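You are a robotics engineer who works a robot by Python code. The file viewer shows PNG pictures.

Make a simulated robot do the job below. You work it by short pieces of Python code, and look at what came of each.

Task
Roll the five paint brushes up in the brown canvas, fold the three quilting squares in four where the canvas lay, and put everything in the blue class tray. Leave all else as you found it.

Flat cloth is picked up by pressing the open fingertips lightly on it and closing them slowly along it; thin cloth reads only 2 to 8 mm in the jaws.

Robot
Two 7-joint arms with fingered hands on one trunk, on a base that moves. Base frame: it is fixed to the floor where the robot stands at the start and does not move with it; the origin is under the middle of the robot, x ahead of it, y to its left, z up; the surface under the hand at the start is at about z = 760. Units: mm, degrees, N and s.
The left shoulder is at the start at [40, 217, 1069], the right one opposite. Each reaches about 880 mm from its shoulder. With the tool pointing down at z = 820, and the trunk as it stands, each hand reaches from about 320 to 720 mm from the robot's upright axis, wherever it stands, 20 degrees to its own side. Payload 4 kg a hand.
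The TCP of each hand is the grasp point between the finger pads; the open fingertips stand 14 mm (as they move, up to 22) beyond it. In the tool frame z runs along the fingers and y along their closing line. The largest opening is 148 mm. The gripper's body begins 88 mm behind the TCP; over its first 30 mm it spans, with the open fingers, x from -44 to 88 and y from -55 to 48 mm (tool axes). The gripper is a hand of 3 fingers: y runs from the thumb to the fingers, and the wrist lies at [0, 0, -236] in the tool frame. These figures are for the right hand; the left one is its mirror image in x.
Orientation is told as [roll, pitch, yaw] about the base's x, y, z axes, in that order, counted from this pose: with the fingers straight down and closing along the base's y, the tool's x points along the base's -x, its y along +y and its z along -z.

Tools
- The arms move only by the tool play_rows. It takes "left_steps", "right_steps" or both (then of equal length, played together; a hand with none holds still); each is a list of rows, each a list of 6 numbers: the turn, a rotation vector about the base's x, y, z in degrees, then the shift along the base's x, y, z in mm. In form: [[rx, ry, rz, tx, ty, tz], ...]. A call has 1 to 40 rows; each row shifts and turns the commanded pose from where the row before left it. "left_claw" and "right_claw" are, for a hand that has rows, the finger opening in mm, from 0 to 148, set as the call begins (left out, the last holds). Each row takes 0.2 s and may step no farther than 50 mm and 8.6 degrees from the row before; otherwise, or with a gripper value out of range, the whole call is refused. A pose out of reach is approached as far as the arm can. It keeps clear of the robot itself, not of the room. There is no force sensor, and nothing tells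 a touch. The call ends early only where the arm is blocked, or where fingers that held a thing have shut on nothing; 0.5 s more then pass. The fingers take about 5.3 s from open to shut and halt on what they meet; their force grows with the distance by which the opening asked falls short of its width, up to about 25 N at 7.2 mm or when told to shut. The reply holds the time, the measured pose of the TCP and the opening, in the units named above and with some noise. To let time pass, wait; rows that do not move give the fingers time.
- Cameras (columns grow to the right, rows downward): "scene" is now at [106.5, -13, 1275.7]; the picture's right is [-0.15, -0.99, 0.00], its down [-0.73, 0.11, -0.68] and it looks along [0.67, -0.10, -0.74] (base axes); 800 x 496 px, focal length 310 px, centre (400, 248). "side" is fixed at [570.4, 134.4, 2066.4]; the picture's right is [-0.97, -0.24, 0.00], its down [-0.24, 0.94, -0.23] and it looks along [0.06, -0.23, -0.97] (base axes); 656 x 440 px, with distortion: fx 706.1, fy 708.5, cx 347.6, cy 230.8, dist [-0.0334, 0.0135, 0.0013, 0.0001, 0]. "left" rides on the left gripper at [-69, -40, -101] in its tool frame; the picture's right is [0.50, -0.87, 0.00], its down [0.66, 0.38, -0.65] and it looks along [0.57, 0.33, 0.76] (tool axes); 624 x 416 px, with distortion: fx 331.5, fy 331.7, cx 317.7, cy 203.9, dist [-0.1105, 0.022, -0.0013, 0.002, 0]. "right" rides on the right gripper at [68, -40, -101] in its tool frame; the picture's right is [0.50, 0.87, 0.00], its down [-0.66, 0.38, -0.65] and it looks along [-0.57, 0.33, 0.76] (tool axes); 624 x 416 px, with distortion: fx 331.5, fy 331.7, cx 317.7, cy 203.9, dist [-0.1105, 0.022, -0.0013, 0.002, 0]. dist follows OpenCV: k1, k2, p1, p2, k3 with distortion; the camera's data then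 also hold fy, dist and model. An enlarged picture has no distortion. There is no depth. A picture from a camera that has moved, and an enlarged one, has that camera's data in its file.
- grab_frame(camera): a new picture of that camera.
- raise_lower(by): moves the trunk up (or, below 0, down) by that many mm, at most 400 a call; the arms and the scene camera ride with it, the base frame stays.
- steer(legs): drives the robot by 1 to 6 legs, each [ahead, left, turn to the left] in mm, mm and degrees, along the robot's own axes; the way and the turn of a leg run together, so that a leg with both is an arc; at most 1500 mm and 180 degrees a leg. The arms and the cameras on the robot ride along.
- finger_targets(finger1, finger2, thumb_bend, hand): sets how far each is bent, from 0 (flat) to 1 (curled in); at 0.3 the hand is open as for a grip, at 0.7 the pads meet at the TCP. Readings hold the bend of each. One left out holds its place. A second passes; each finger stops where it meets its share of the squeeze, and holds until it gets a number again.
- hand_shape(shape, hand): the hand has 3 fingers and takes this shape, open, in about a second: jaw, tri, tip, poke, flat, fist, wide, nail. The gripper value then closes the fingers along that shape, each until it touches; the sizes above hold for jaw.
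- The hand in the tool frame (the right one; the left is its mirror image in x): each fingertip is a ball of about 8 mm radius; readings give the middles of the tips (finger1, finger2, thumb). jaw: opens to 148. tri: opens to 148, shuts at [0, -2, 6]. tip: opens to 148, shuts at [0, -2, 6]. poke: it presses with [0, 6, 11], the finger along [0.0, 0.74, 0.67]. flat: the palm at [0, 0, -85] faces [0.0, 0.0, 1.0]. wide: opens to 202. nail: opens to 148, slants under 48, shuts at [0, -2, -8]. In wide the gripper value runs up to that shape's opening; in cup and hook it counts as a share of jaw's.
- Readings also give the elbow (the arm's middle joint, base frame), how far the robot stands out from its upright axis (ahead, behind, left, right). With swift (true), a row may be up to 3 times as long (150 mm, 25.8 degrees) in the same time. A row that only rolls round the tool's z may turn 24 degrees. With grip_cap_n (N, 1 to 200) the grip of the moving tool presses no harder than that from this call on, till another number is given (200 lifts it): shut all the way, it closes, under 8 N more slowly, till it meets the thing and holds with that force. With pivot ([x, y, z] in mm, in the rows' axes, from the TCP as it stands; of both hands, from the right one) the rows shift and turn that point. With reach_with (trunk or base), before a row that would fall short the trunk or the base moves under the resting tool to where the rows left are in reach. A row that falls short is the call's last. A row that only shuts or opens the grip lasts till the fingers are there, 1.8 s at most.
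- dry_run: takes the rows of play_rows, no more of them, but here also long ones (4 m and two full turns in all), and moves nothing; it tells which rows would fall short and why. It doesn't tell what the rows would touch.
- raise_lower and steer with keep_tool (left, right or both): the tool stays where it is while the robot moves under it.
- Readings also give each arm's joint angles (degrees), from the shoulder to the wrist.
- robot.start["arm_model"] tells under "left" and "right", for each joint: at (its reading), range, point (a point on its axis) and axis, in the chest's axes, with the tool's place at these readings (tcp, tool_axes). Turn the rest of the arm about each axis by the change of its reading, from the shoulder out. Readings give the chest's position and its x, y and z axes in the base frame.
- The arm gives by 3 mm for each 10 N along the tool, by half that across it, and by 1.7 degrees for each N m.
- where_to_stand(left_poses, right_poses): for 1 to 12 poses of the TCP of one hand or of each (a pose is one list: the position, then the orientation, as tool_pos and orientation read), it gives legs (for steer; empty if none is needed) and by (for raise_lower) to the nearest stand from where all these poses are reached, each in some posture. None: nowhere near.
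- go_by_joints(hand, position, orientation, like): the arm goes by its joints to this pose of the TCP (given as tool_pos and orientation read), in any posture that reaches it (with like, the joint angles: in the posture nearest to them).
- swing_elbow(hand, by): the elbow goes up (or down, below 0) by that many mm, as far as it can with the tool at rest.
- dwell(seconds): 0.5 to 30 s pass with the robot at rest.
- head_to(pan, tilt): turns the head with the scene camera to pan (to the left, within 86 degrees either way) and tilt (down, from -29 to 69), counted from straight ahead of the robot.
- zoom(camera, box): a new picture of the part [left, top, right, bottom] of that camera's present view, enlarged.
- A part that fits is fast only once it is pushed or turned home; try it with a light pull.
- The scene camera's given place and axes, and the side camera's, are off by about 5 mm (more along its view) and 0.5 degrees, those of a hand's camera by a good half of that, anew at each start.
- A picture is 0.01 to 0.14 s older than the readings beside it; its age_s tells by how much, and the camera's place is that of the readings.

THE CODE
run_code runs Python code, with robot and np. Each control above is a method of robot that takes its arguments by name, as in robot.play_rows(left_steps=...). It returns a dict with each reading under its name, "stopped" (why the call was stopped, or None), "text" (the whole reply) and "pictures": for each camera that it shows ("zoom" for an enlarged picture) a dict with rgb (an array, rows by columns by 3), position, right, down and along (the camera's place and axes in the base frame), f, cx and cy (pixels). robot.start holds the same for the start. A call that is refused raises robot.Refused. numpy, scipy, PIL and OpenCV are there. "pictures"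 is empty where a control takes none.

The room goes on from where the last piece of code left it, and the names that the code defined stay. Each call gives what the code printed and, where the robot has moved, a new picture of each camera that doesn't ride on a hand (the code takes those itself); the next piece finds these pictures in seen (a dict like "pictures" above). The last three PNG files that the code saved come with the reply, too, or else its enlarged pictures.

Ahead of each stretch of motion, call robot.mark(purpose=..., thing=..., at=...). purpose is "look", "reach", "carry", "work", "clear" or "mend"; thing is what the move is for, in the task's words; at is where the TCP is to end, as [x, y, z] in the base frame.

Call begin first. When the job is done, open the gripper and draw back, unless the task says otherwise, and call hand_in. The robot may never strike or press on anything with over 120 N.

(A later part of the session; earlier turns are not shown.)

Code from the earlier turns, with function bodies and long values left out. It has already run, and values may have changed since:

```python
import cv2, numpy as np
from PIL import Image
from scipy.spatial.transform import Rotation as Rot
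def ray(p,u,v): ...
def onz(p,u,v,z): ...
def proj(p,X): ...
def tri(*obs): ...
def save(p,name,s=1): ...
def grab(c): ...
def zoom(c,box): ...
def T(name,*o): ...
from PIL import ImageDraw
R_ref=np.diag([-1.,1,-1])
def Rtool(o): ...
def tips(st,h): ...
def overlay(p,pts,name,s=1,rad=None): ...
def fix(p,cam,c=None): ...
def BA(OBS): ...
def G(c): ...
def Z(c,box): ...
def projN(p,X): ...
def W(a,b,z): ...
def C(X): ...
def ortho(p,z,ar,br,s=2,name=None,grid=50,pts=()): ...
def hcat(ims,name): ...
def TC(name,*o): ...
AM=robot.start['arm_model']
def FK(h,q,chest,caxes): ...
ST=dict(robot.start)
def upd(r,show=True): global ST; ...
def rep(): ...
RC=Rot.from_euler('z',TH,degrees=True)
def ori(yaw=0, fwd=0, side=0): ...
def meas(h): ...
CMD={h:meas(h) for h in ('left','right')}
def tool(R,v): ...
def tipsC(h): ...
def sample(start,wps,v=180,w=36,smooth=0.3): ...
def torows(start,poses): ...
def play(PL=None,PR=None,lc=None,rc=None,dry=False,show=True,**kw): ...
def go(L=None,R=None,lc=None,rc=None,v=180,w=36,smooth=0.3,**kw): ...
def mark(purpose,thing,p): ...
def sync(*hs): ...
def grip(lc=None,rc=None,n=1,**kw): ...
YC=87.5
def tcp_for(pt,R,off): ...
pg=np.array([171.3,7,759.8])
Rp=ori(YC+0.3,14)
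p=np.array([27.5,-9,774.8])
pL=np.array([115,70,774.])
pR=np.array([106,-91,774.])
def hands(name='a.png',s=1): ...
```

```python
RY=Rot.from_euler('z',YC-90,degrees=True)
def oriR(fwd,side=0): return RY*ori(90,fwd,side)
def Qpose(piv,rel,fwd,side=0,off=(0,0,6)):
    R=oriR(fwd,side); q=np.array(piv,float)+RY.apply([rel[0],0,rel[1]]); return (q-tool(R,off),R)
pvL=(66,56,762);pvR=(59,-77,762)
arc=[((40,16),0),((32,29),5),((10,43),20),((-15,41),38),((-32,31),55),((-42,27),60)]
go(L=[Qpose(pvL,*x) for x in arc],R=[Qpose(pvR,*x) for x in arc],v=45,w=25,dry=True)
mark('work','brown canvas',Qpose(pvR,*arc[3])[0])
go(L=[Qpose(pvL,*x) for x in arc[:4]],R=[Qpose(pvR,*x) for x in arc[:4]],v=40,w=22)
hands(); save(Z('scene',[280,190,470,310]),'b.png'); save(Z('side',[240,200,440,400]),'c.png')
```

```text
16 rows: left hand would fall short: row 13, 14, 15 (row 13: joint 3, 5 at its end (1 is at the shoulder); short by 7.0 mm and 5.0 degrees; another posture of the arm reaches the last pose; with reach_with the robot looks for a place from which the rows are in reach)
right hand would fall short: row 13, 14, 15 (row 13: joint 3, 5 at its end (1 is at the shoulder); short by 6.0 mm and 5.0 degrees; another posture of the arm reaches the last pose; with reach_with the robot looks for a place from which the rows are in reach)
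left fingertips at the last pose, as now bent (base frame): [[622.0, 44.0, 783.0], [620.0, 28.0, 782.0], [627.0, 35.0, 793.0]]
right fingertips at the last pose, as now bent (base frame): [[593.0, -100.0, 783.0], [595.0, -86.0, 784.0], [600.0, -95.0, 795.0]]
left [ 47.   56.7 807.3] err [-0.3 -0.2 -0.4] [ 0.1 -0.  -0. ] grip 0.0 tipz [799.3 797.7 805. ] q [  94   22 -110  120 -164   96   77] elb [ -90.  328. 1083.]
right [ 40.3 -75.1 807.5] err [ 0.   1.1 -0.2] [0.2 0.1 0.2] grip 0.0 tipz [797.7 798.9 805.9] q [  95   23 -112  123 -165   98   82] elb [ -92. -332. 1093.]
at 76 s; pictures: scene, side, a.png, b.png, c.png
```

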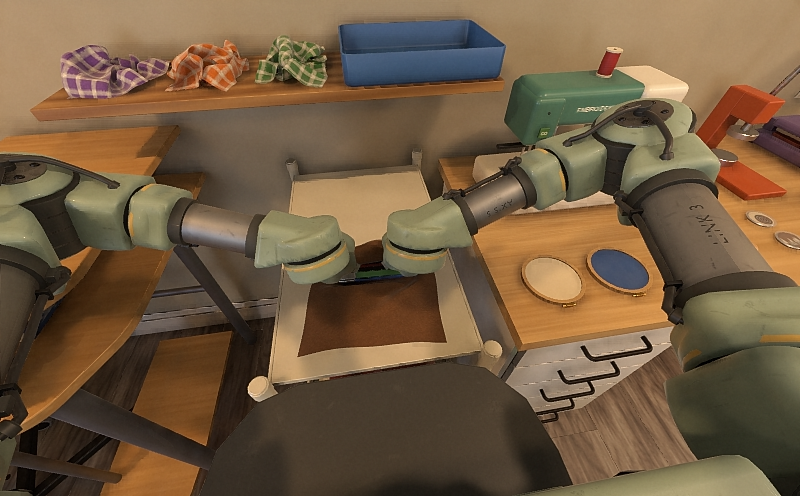

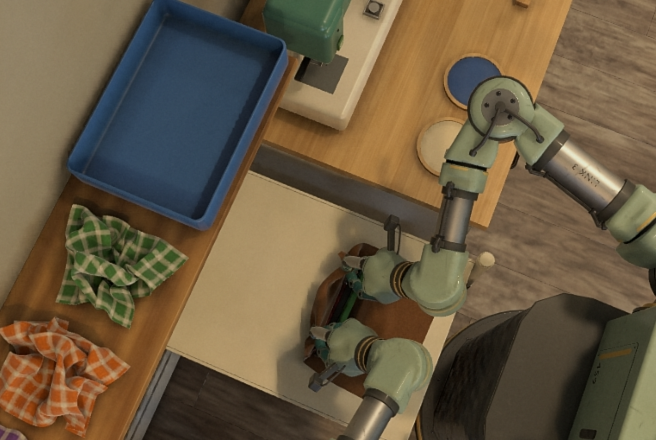

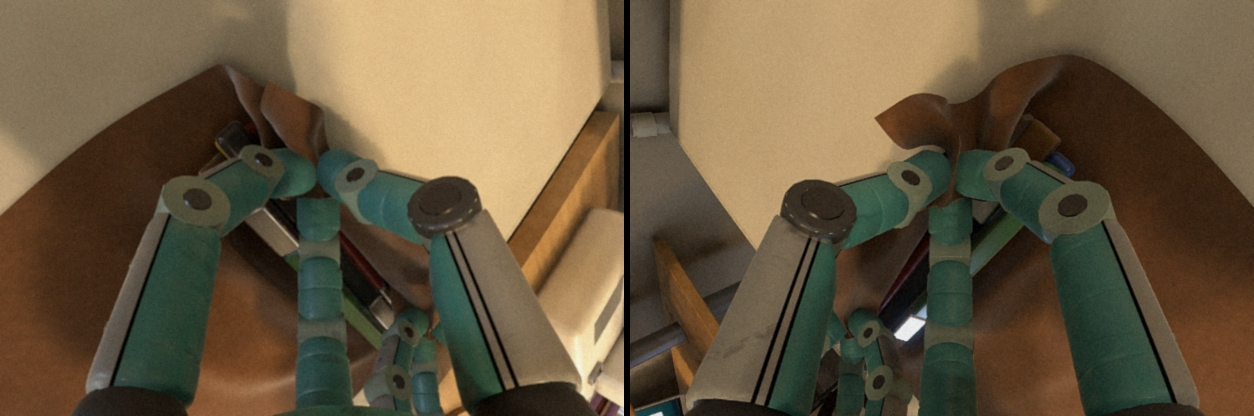

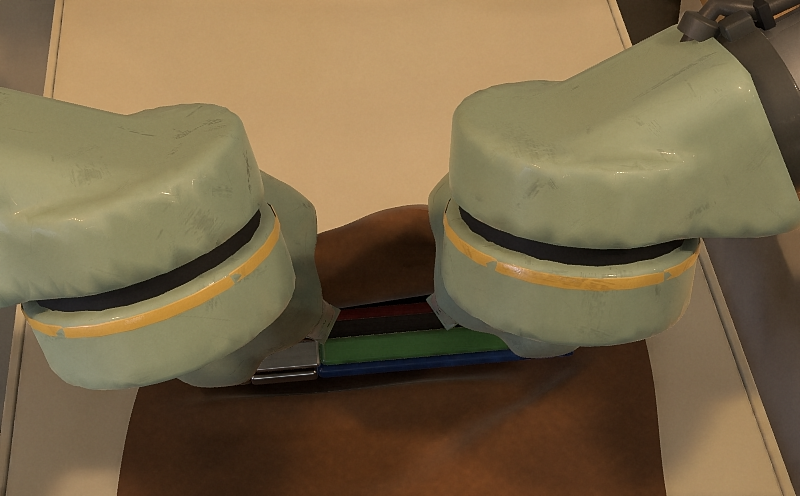

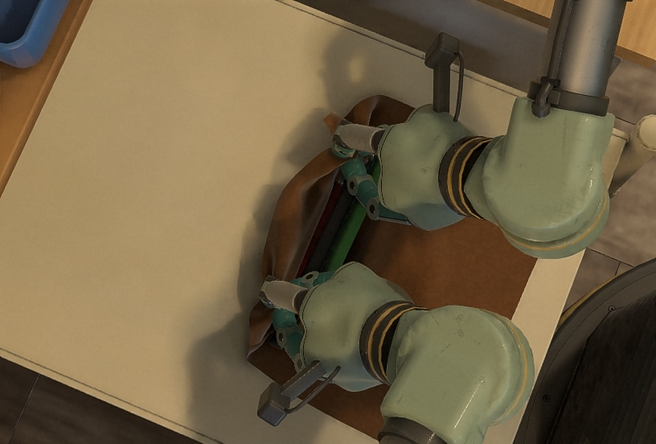

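```python
save(Z('side',[290,230,400,375]),'a.png',1.6)
save(Z('right',[130,20,480,400]),'b.png',1.4); save(Z('left',[140,20,490,400]),'c.png',1.4)
```

```text
at 76 s; pictures: a.png, b.png, c.png
```

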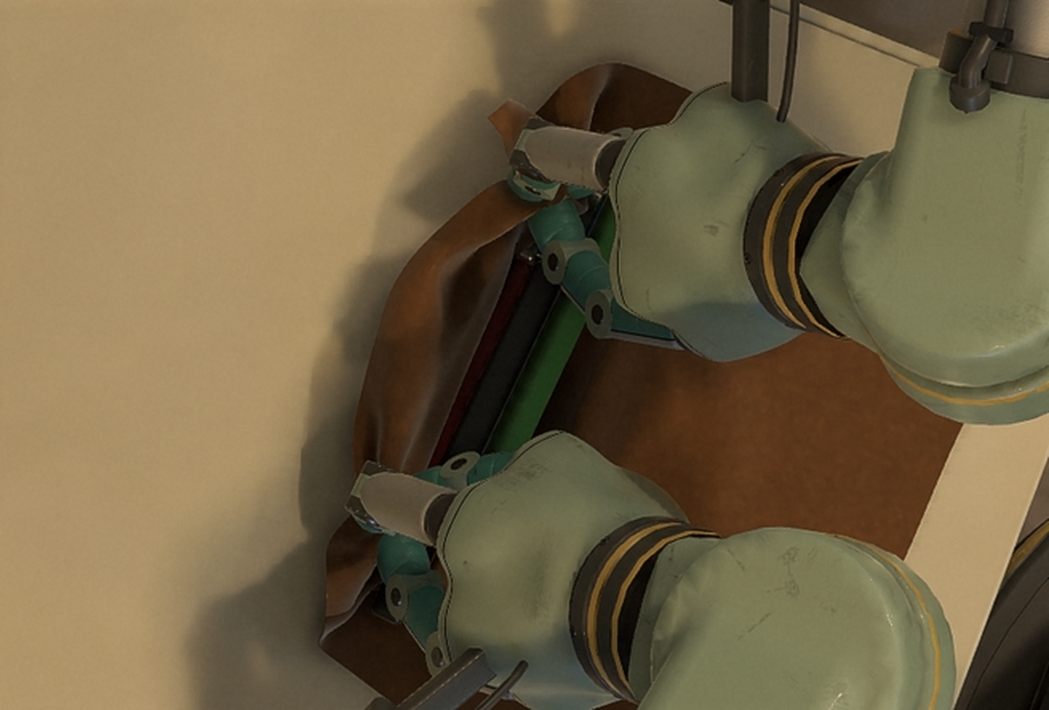

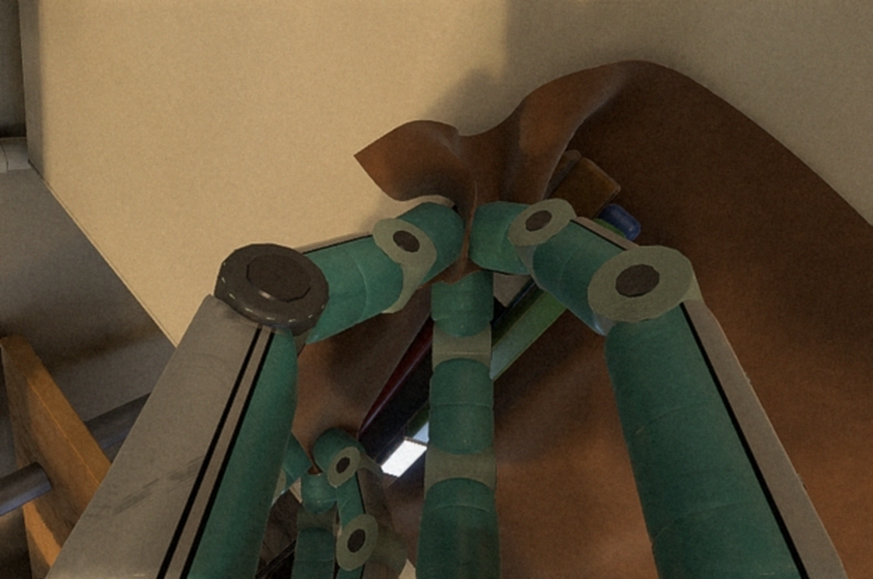

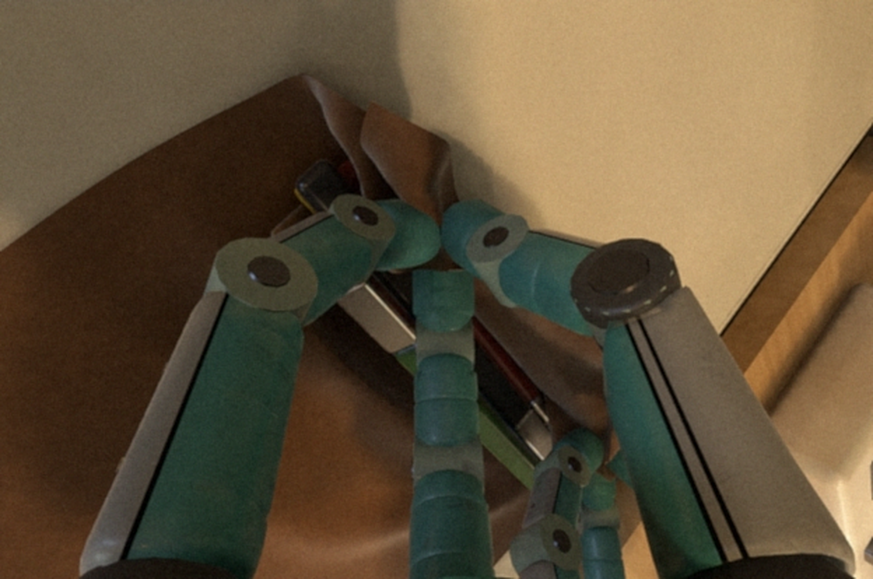

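```python
def rodr(a,t):
    K=np.array([[0,-a[2],a[1]],[a[2],0,-a[0]],[-a[1],a[0],0]]); return np.eye(3)+np.sin(t)*K+(1-np.cos(t))*K@K
MOD={h:(np.array(AM[h]['point']),np.array([np.array(a)/np.linalg.norm(a) for a in AM[h]['axis']]),np.array(AM[h]['at']),np.array(AM[h]['range']),np.array(AM[h]['tcp']),np.array(AM[h]['tool_axes']).T) for h in AM}
RCm=RC.as_matrix()
def fkc(h,q,dch=(0,0,0)):
    pt,ax,at,rg,tcp,ta=MOD[h]; R=np.eye(3);t=np.zeros(3);P=[];A=[]
    for i in range(7):
        P.append(R@pt[i]+t);A.append(R@ax[i]); Ri=rodr(ax[i],np.radians(q[i]-at[i])); t=t+R@(pt[i]-Ri@pt[i]);R=R@Ri
    P.append(R@tcp+t); B=RCm.T@np.array(ST['chest axes']).T
    return np.array(P)@B.T+C(ST['chest position'])+dch, np.array(A)@B.T, B@R@ta
def ik(h,p,R,q0,dch=(0,0,0),fix3=None,it=60):
    q=np.array(q0,float); Rt=R.as_matrix()@R_ref; rg=MOD[h][3]
    if fix3 is not None:q[2]=fix3
    for _ in range(it):
        P,A,Rm=fkc(h,q,dch); e=np.r_[p-P[-1],200*Rot.from_matrix(Rt@Rm.T).as_rotvec()]
        if np.linalg.norm(e)<0.5: break
        J=np.vstack([np.cross(A,P[-1]-P[:7]).T,200*A.T])
        if fix3 is not None:J[:,2]=0
        dq=np.degrees(J.T@np.linalg.solve(J@J.T+100*np.eye(6),e)); dq*=min(1,25/np.abs(dq).max())
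        q=np.clip(q+dq,rg[:,0],rg[:,1])
    return q,np.linalg.norm(e),P
rng=np.random.default_rng(0)
def iks(h,p,R,fix3,n=14,dch=(0,0,0)):
    out=[];rg=MOD[h][3]
    for _ in range(n):
        q0=np.r_[90,20,fix3,90,rng.uniform(-150,150,3)]
        q,e,P=ik(h,np.array(p,float),R,q0,dch,fix3)
        if e<1 and not any(np.abs(q-o[0]).max()<5 for o in out): out.append((q,P))
    return out
for fwd in (-30,0,40,60,85):
    for q3 in (-60,-95,-130):
        print(fwd,q3,[(q.round().astype(int).tolist(),P[3].round().astype(int).tolist()) for q,P in iks('left',(40,55,790),ori(88,fwd),q3)])
```

```text
-30 -60 []
-30 -95 [([84, 2, -95, 41, 159, -134, -92], [-76, 205, 1032]), ([84, 2, -95, 41, -120, 134, -11], [-76, 205, 1032])]
-30 -130 [([94, -2, -130, 41, -77, 115, -9], [-75, 184, 1079])]
0 -60 [([66, 13, -60, 88, 121, -144, -62], [-104, 278, 938])]
0 -95 [([88, 18, -95, 88, 120, -102, -81], [-84, 304, 1055]), ([88, 18, -95, 88, -123, 102, 36], [-84, 304, 1055])]
0 -130 [([109, 10, -130, 88, 132, -66, -100], [-89, 257, 1170]), ([109, 10, -130, 88, -84, 66, 44], [-89, 257, 1170])]
40 -60 [([48, 17, -60, 120, 143, 140, 10], [-163, 299, 845]), ([48, 17, -60, 120, 71, -140, -62], [-163, 299, 845])]
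40 -95 [([77, 23, -95, 120, 73, -114, -46], [-101, 333, 991])]
40 -130 [([105, 12, -130, 120, 67, -82, -32], [-85, 269, 1148]), ([105, 12, -130, 120, -160, 82, 101], [-85, 269, 1148])]
60 -60 [([34, 16, -60, 125, 26, -120, -83], [-228, 296, 782]), ([34, 16, -60, 125, 124, 120, 15], [-228, 296, 782])]
60 -95 [([64, 23, -95, 125, 47, -127, -42], [-129, 332, 914]), ([64, 23, -95, 125, 136, 127, 48], [-129, 332, 914])]
60 -130 [([93, 11, -130, 125, 57, -117, -10], [-76, 265, 1070]), ([93, 11, -130, 125, 159, 117, 92], [-76, 265, 1070])]
85 -60 [([19, 17, -60, 117, -26, -85, -91], [-308, 300, 739]), ([19, 17, -60, 117, 105, 85, 40], [-308, 300, 739])]
85 -95 [([47, 23, -95, 117, 0, -118, -51], [-186, 333, 833]), ([47, 23, -95, 117, 100, 118, 49], [-186, 333, 833])]
85 -130 [([75, 12, -130, 117, 45, -151, 4], [-96, 271, 957]), ([75, 12, -130, 117, 100, 151, 59], [-96, 271, 957])]
at 76 s; pictures: none, as the robot has not moved
```

```python
pvL=(66,61,762);pvR=(59,-81,762)
arc=[((-32,33),44),((-46,27),47),((-52,22),47)]
L=[Qpose(pvL,*x) for x in arc];Rr=[Qpose(pvR,*x) for x in arc]
r=go(L=L,R=Rr,v=30,w=15,dry=True)
if 'every row' in r['text']:
    mark('work','brown canvas',Rr[-1][0]); go(L=L,R=Rr,v=30,w=15)
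    hands(); save(Z('side',[290,230,400,375]),'c.png',1.4)
```

```text
9 rows: left hand would fall short: row 5, 6, 8 (row 5: joint 3, 5 at its end (1 is at the shoulder); short by 5.0 mm and 1.0 degrees; another posture of the arm reaches the last pose; with reach_with the robot looks for a place from which the rows are in reach)
right hand would fall short: row 6, 8 (row 6: joint 3, 5 at its end (1 is at the shoulder); short by 7.0 mm and 2.0 degrees; another posture of the arm reaches the last pose; with reach_with the robot looks for a place from which the rows are in reach)
left fingertips at the last pose, as now bent (base frame): [[612.0, 50.0, 779.0], [609.0, 35.0, 778.0], [619.0, 42.0, 787.0]]
right fingertips at the last pose, as now bent (base frame): [[581.0, -102.0, 779.0], [583.0, -88.0, 779.0], [590.0, -97.0, 788.0]]
at 76 s; pictures: scene, side
```

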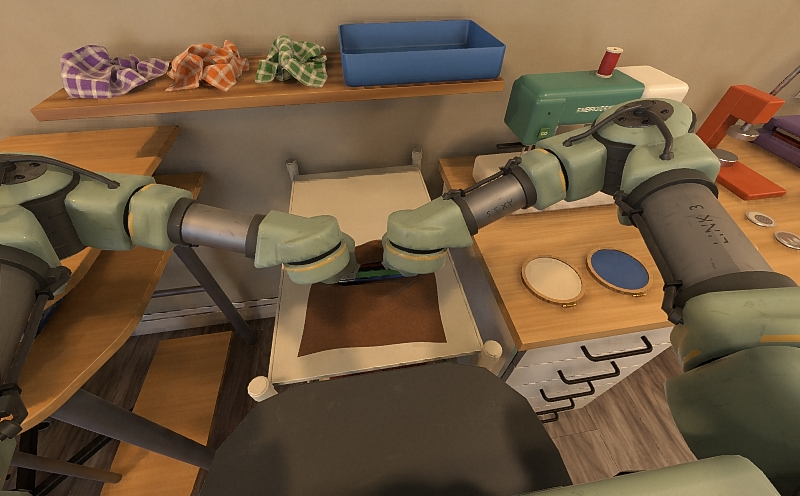

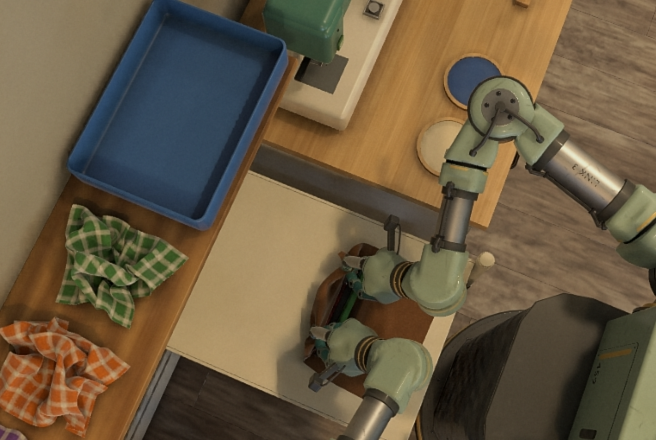

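```python
arc=[((-32,34),37),((-46,28),36),((-54,22),35)]
L=[Qpose(pvL,*x) for x in arc];Rr=[Qpose(pvR,*x) for x in arc]
def tgo(purpose,thing,L=None,R=None,**kw):
    k2={k:v for k,v in kw.items() if k in('v','w','smooth')}
    import io,contextlib
    with contextlib.redirect_stdout(io.StringIO()): r=go(L=L,R=R,dry=True,**k2)
    if 'every row' not in r['text']: print(r['text']); raise RuntimeError('short')
    last=[x for x in (R if R is not None else L) if not isinstance(x[0],str)]
    mark(purpose,thing,last[-1][0] if last else CMD['right' if R is not None else 'left'][0]); return go(L=L,R=R,**kw)
tgo('work','brown canvas',L,Rr,v=30,w=15)
hands(); save(Z('side',[290,230,400,375]),'c.png',1.4)
```

```text
left [  8.9  61.8 793.2] err [ 0.3 -1.7  4.3] [-0.1 -0.4 -0.2] grip 0.0 tipz [785.3 785.2 790.5] q [  94   22 -113  126 -165   98   82] elb [ -90.  328. 1084.]
right [  2.1 -76.3 791.3] err [0.5 2.2 2.4] [ 0.2 -0.2  0.2] grip 0.0 tipz [781.5 782.8 790.8] q [  96   22 -115  128 -165  100   87] elb [ -90. -326. 1092.]
at 78 s; pictures: scene, side, a.png, c.png
```

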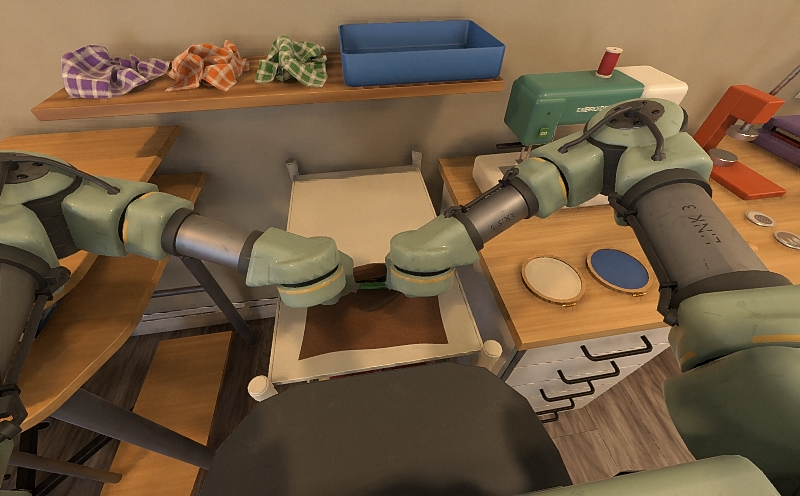

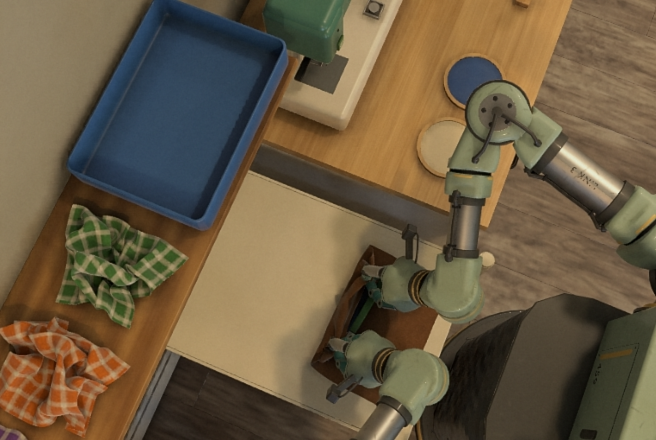

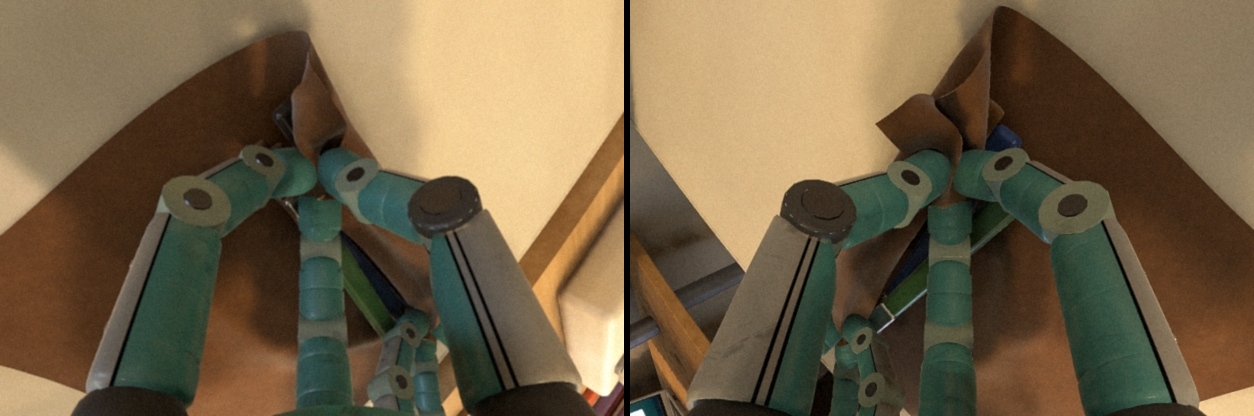

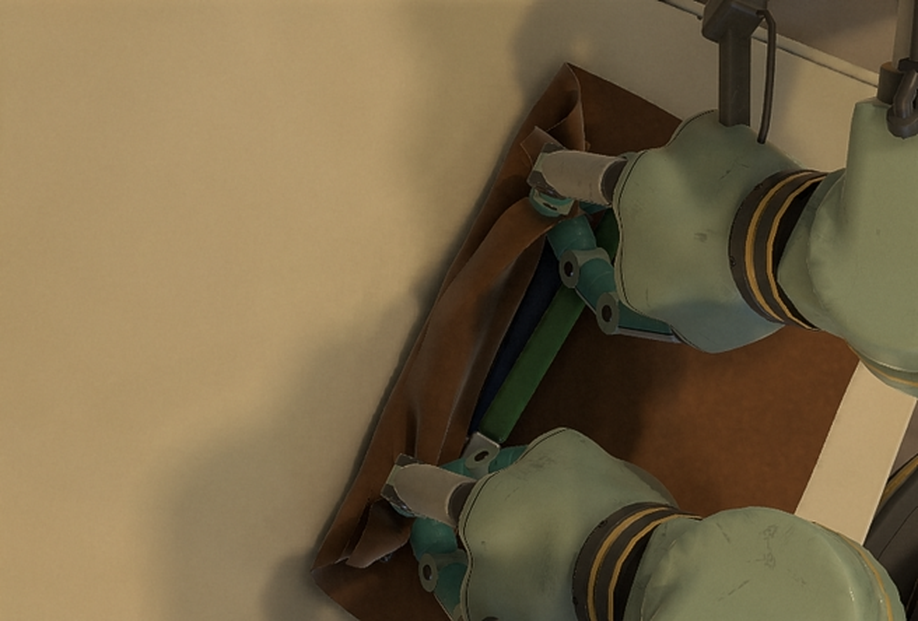

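```python
zz=Z('side',[290,230,400,400])
pts=list(tipsC('left'))+list(tipsC('right'))
ortho(zz,770,(-80,90),(-170,150),3.5,'a.png',grid=20,pts=pts)
save(Z('right',[170,0,470,400]),'b.png',1.6); save(Z('left',[170,0,470,400]),'c.png',1.6)
```

```text
at 83 s; pictures: a.png, b.png, c.png
```

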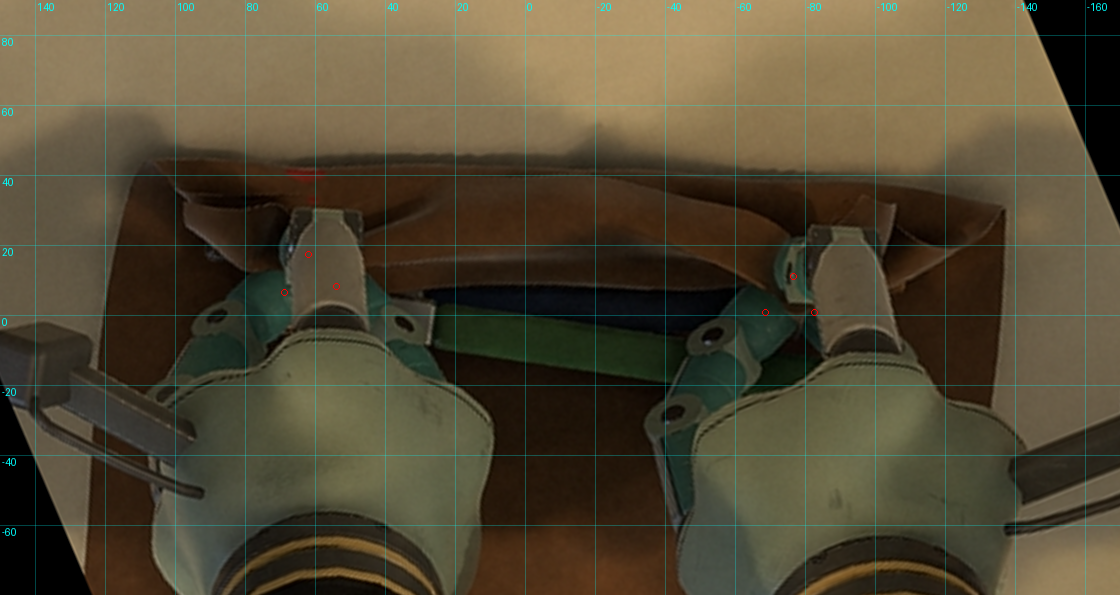

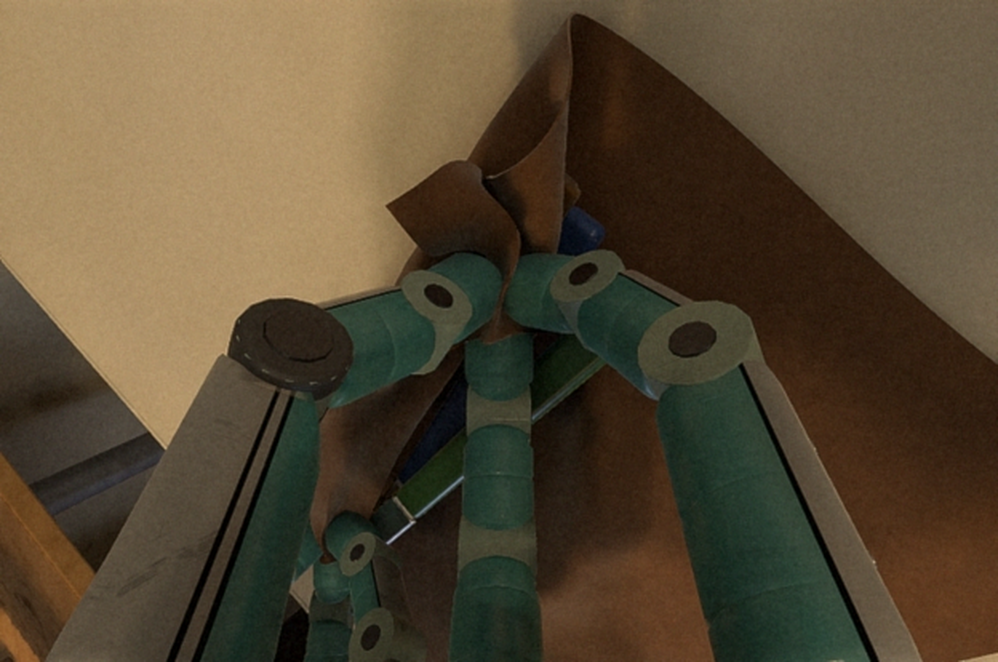

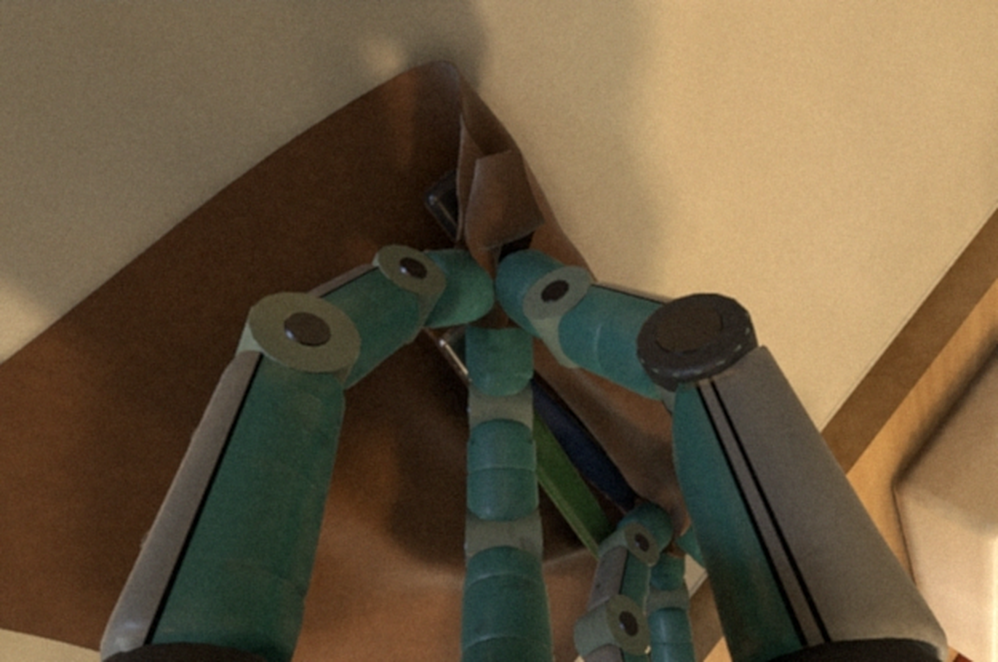

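```python
pL=meas('left')[0];pR=meas('right')[0]
mark('clear','brown canvas',pR+[-8,-8,35])
go(L=[(pL+[-1,0,1.5],None,15),(pL+[-6,3,6],None,8),(pL+[-10,16,40],oriR(8),40)],R=[(pR+[-1,0,1.5],None,15),(pR+[-6,-3,6],None,8),(pR+[-10,-16,40],oriR(8),40)],lc=36,rc=36,w=25)
ps=hands(); zz=Z('side',[290,230,400,400]); ortho(zz,770,(-80,90),(-170,150),3,'c.png',grid=20); save(Z('scene',[290,235,460,335]),'b.png')
```

```text
left [ -1.2  77.5 833.4] err [-0.2 -0.3  0.2] [ 0. -0.  0.] grip 37.3 tipz [825.4 826.4 831.7] q [  99   25 -102  110 -122   94   54] elb [-101.  348. 1116.]
right [ -8.3 -92.1 831.3] err [-0.4  0.2  0. ] [ 0.2 -0.2 -0.1] grip 36.7 tipz [823.8 824.2 828.5] q [ 100   28 -103  113 -122   94   60] elb [-106. -359. 1119.]
at 87 s; pictures: scene, side, a.png, c.png, b.png
```

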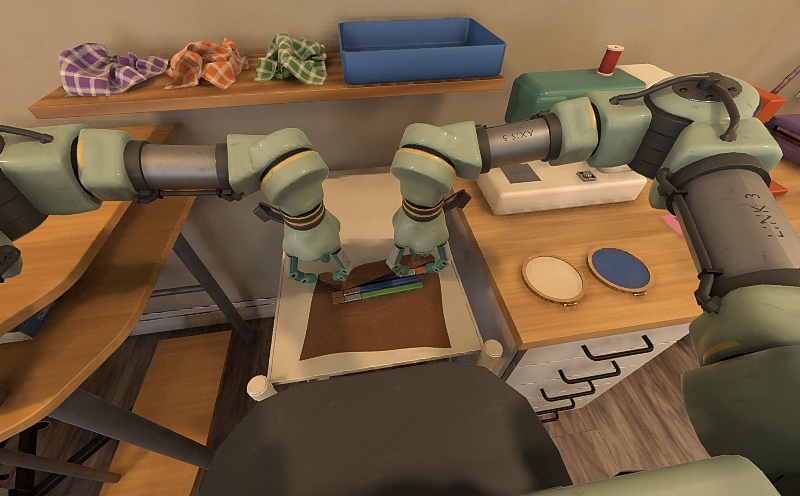

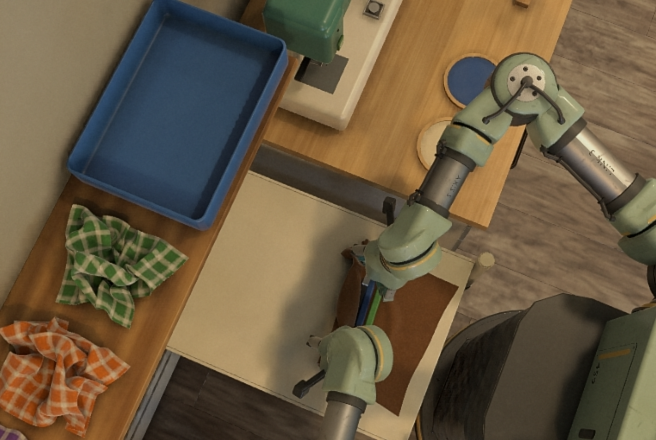

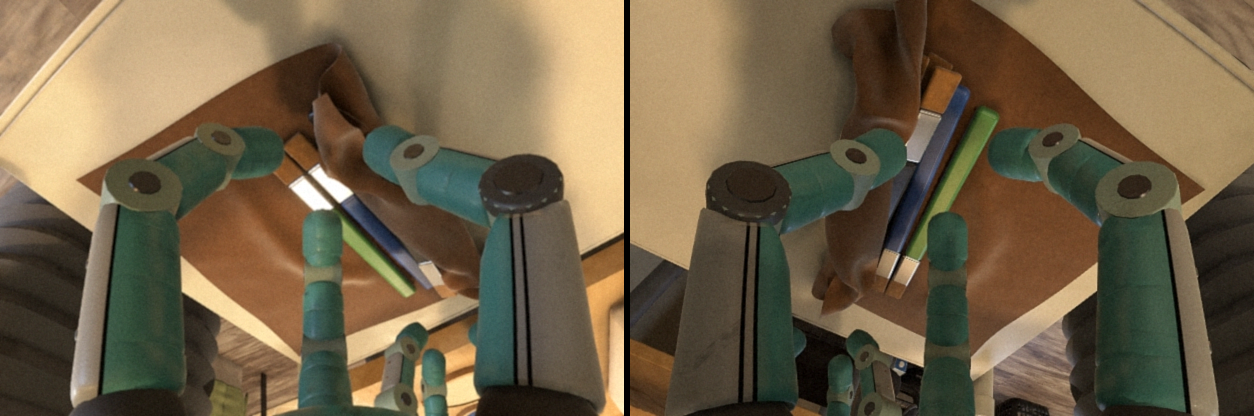

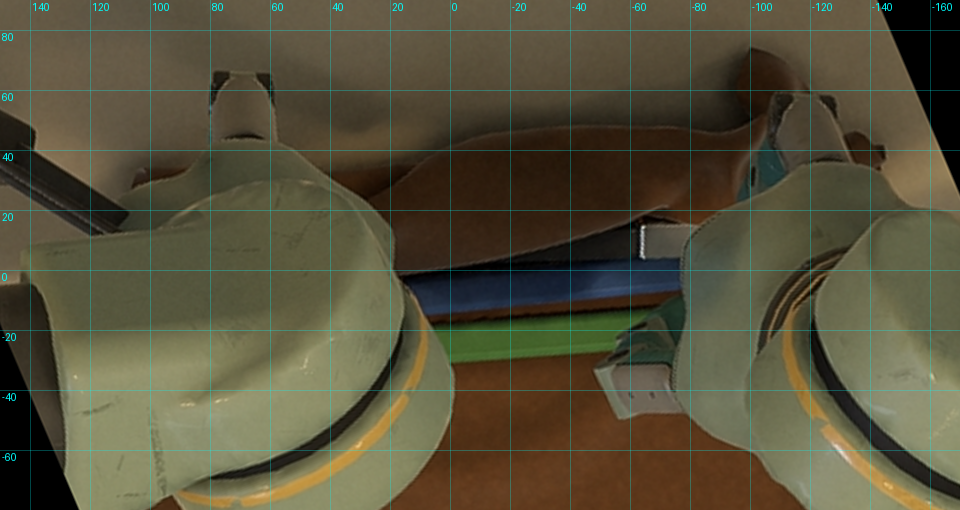

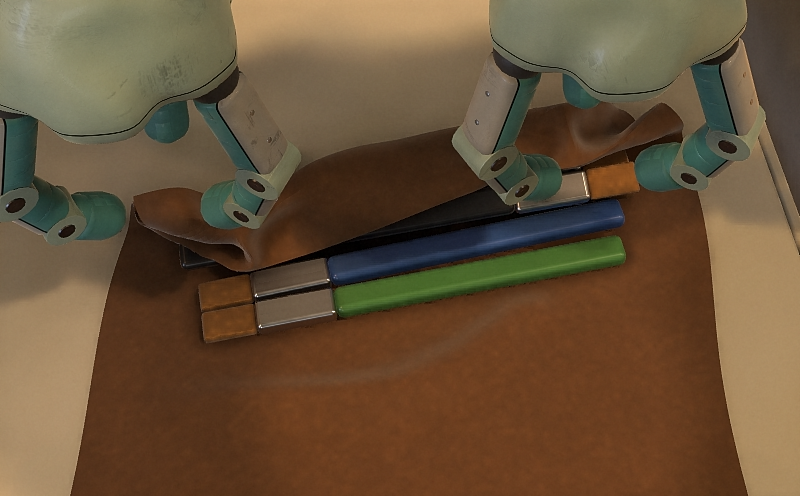

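```python
zl=Z('left',[230,20,520,330]); zr=Z('right',[130,0,420,330]); zsn=Z('scene',[295,245,450,320])
save(zl,'a.png',1.6); save(zr,'b.png',1.6)
hcat([ortho(Z('scene',[255,215,505,385]),766,(-170,100),(-170,160),2,grid=20),ortho(Z('side',[290,220,480,430]),766,(-170,100),(-170,160),2,grid=20)],'c.png')
```

```text
at 87 s; pictures: a.png, b.png, c.png
```

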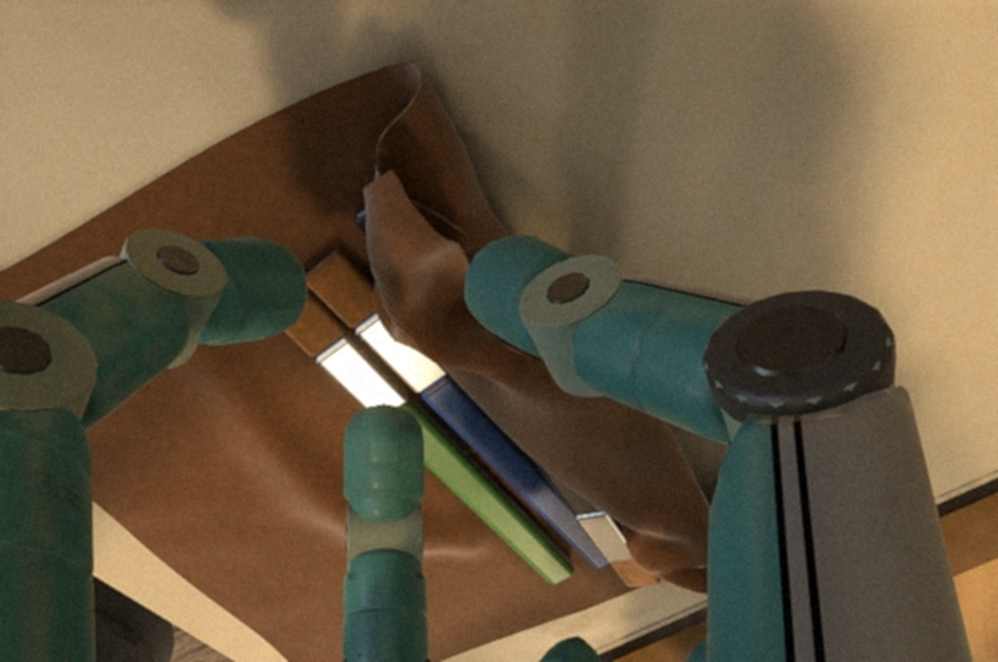

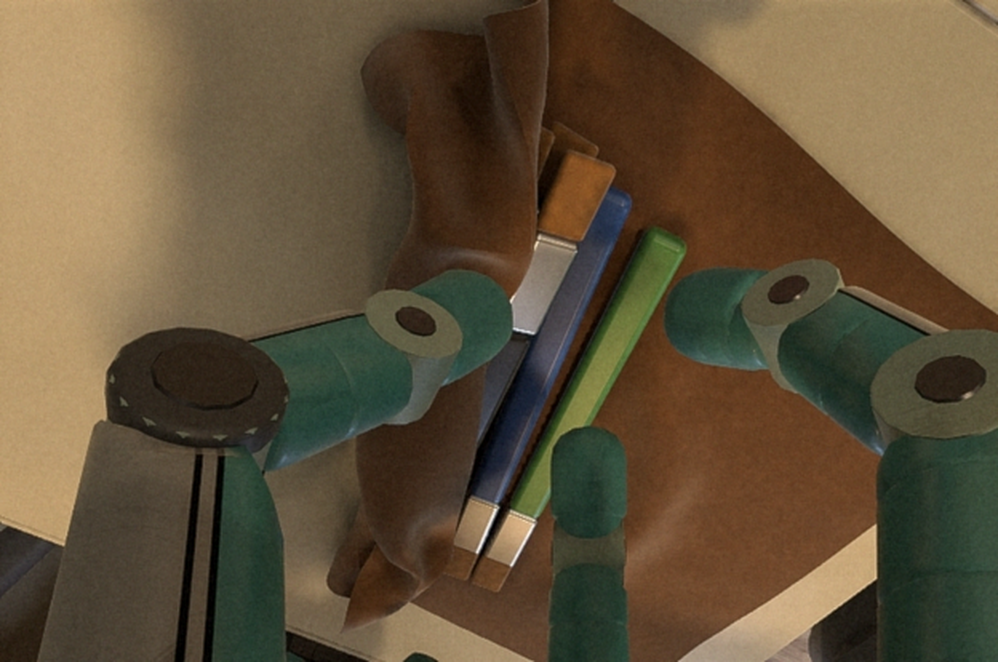

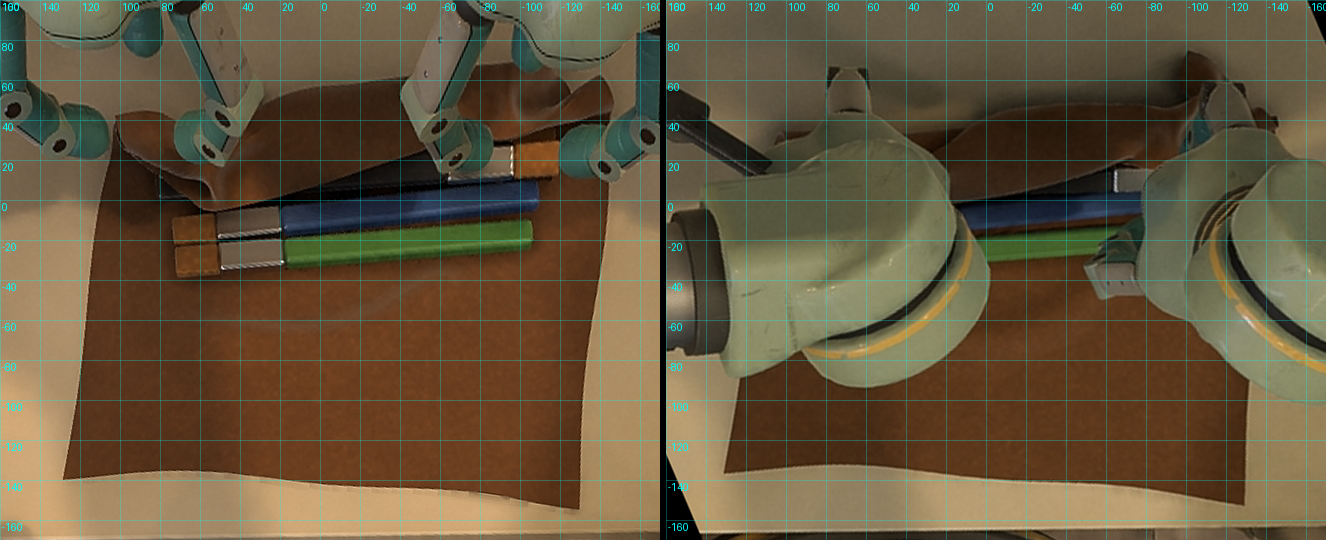

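```python
zl2=Z('left',[270,60,400,200]); zr2=Z('right',[130,230,300,330]); zr3=Z('right',[130,0,330,140]); zs4=Z('scene',[305,258,355,290]); zs5=Z('scene',[395,248,445,279]); zd5=Z('side',[330,232,385,269])
def mosaic(ps,name,w=620,cols=2):
    ims=[]
    for p in ps:
        im=Image.fromarray(np.asarray(p['rgb']).astype(np.uint8)); ims.append(im)
    W_=max(i.width for i in ims);H_=max(i.height for i in ims)
    M=Image.new('RGB',(W_*cols,H_*((len(ims)+cols-1)//cols)))
    for i,im in enumerate(ims):
        d=ImageDraw.Draw(im)
        for x in range(0,im.width,100): d.line([x,0,x,6],fill='cyan'); d.text((x+2,6),str(x),fill='cyan')
        for y in range(100,im.height,100): d.line([0,y,6,y],fill='cyan'); d.text((8,y-4),str(y),fill='cyan')
        M.paste(im,((i%cols)*W_,(i//cols)*H_))
    M.save(name); return W_,H_
print(mosaic([zl2,zr2],'a.png'),mosaic([zs4,zs5],'b.png'),mosaic([zr3,zd5],'c.png'))
```

```text
(624, 414) (800, 496) (656, 444)
at 87 s; pictures: a.png, b.png, c.png
```

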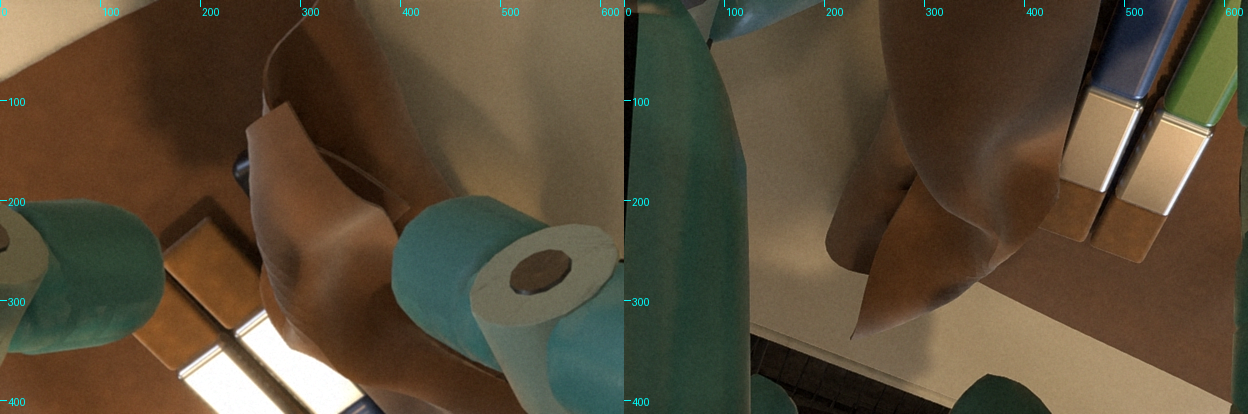

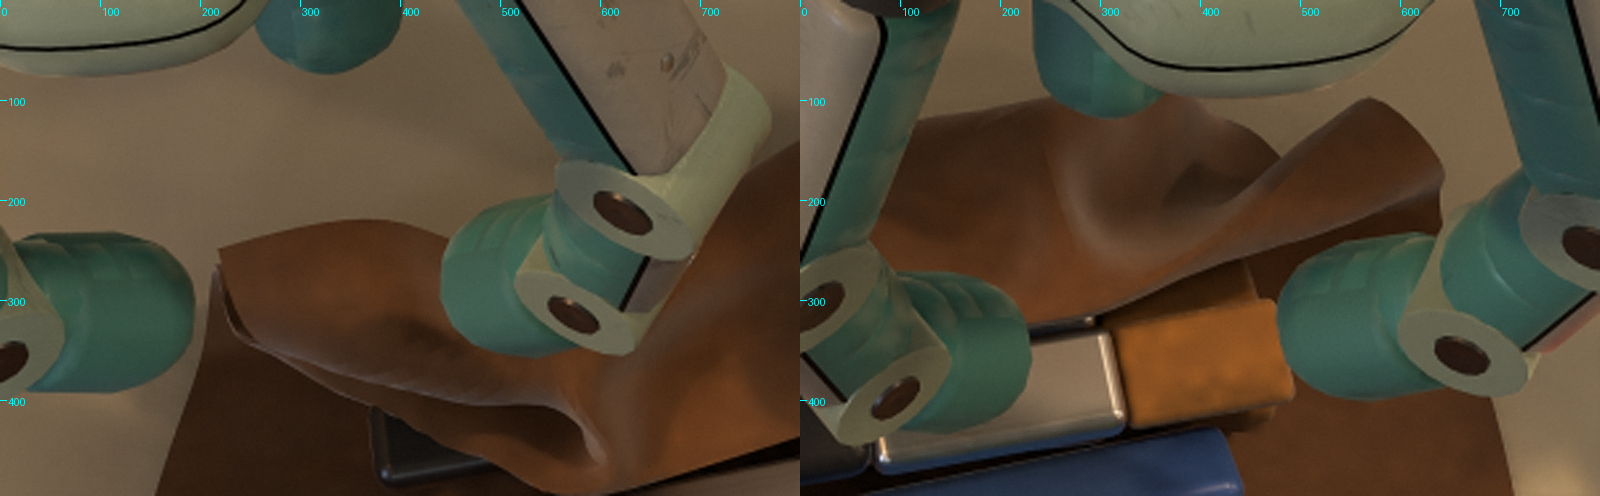

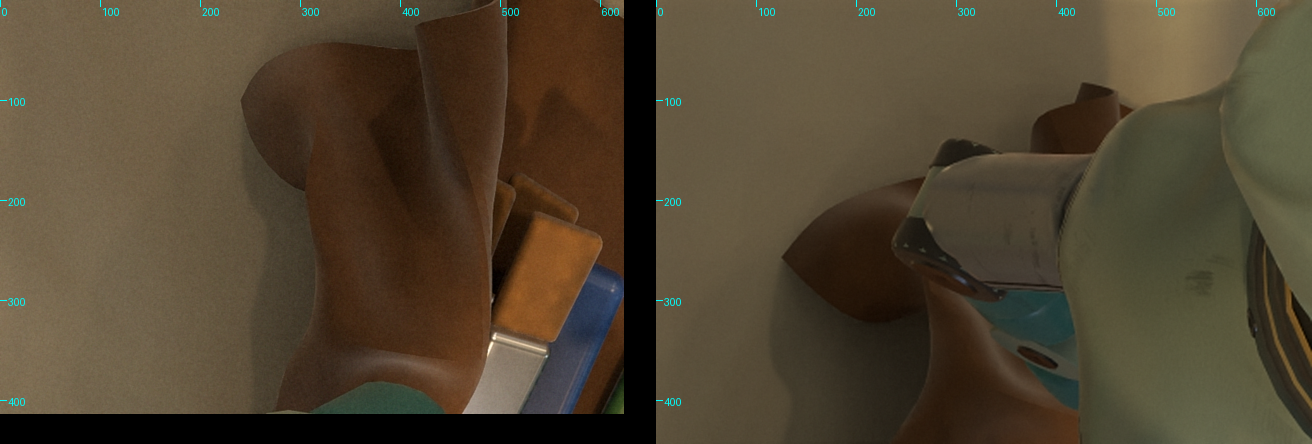

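```python
def TC(name,*o):
    X,e=tri(*o); print(name,C(X),e); return C(X)
TC('L corner?',(zl2,288,101),(zr2,227,339),(zs4,218,249))
TC('L corner alt',(zl2,247,129),(zr2,227,339),(zs4,218,249))
TC('L l-r',(zl2,288,101),(zr2,227,339)); TC('L l-s',(zl2,288,101),(zs4,218,249)); TC('L r-s',(zr2,227,339),(zs4,218,249))
TC('L pleat root',(zl2,290,340),(zr2,436,190),(zs4,600,490))
TC('R corner',(zr3,240,100),(zd5,125,257))
TC('R edge dip',(zr3,305,190),(zd5,272,310))
TC('R sidefold',(zr3,415,27),(zd5,376,135),(zs5,568,97))
TC('black tip',(zr3,602,243),(zs5,492,380))
TC('black end',(zl2,236,165),(zs4,385,475))
```

```text
L corner? [ 17.4  95.7 797.5] [0.8, 0.7, 1.1]
L corner alt [ 14.4  95.4 798.9] [3.4, 3.1, 0.4]
L l-r [ 18.   95.6 798.3] [0.3, 0.3]
L l-s [ 17.8  95.5 796.1] [0.7, 0.7]
L r-s [ 17.1  96.1 797.5] [0.8, 0.8]
L pleat root [ -9.2  49.2 775.1] [3.0, 0.5, 3.2]
R corner [  74.7 -101.1  763.5] [0.0, 0.0]
R edge dip [ 51.4 -99.5 783.7] [2.8, 2.8]
R sidefold [  44.6 -131.9  786.9] [0.8, 2.1, 2.5]
black tip [   6.  -116.2  778.7] [0.6, 0.6]
black end [  1.8  79.8 765.9] [0.4, 0.4]
at 87 s; pictures: none, as the robot has not moved
```

```python
def marks(p,pts,rad=None):
    q=dict(p); im=Image.fromarray(np.asarray(p['rgb']).astype(np.uint8)); d=ImageDraw.Draw(im)
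    for i,X in enumerate(pts):
        Xw=W(*[float(x) for x in X]); u,v=proj(p,Xw); d.line([u-4,v,u+4,v],fill='red'); d.line([u,v-4,u,v+4],fill='red'); d.text((u+4,v+2),str(i),fill='yellow')
        if rad:
            rr=rad*p['f']/((Xw-p['position'])@p['along']); d.ellipse([u-rr,v-rr,u+rr,v+rr],outline='yellow')
    q['rgb']=np.array(im); return q
TC('loop',(zl2,264,80),(zs4,228,325))
TC('nearside',(zl2,247,129),(zs4,232,305))
TC('faredge',(zl2,385,210),(zs4,380,221))
TC('faredge',(zl2,385,210),(zr2,300,175))
pl_=[(13,83,793),(13,83,788),(10,76,790)]; pr_=[(65,-104,773),(62,-105,777)]
mosaic([marks(zl2,pl_),marks(zr2,pl_),marks(zs4,pl_),marks(zr3,pr_)],'a.png')
```

```text
loop [ 15.5  96.3 783.6] [1.0, 1.0]
nearside [ 10.3  94.2 793.6] [0.3, 0.3]
faredge [ 20.3  73.7 797.4] [2.8, 2.8]
faredge [ 20.2  60.2 776.6] [1.1, 1.1]
at 87 s; pictures: a.png
```

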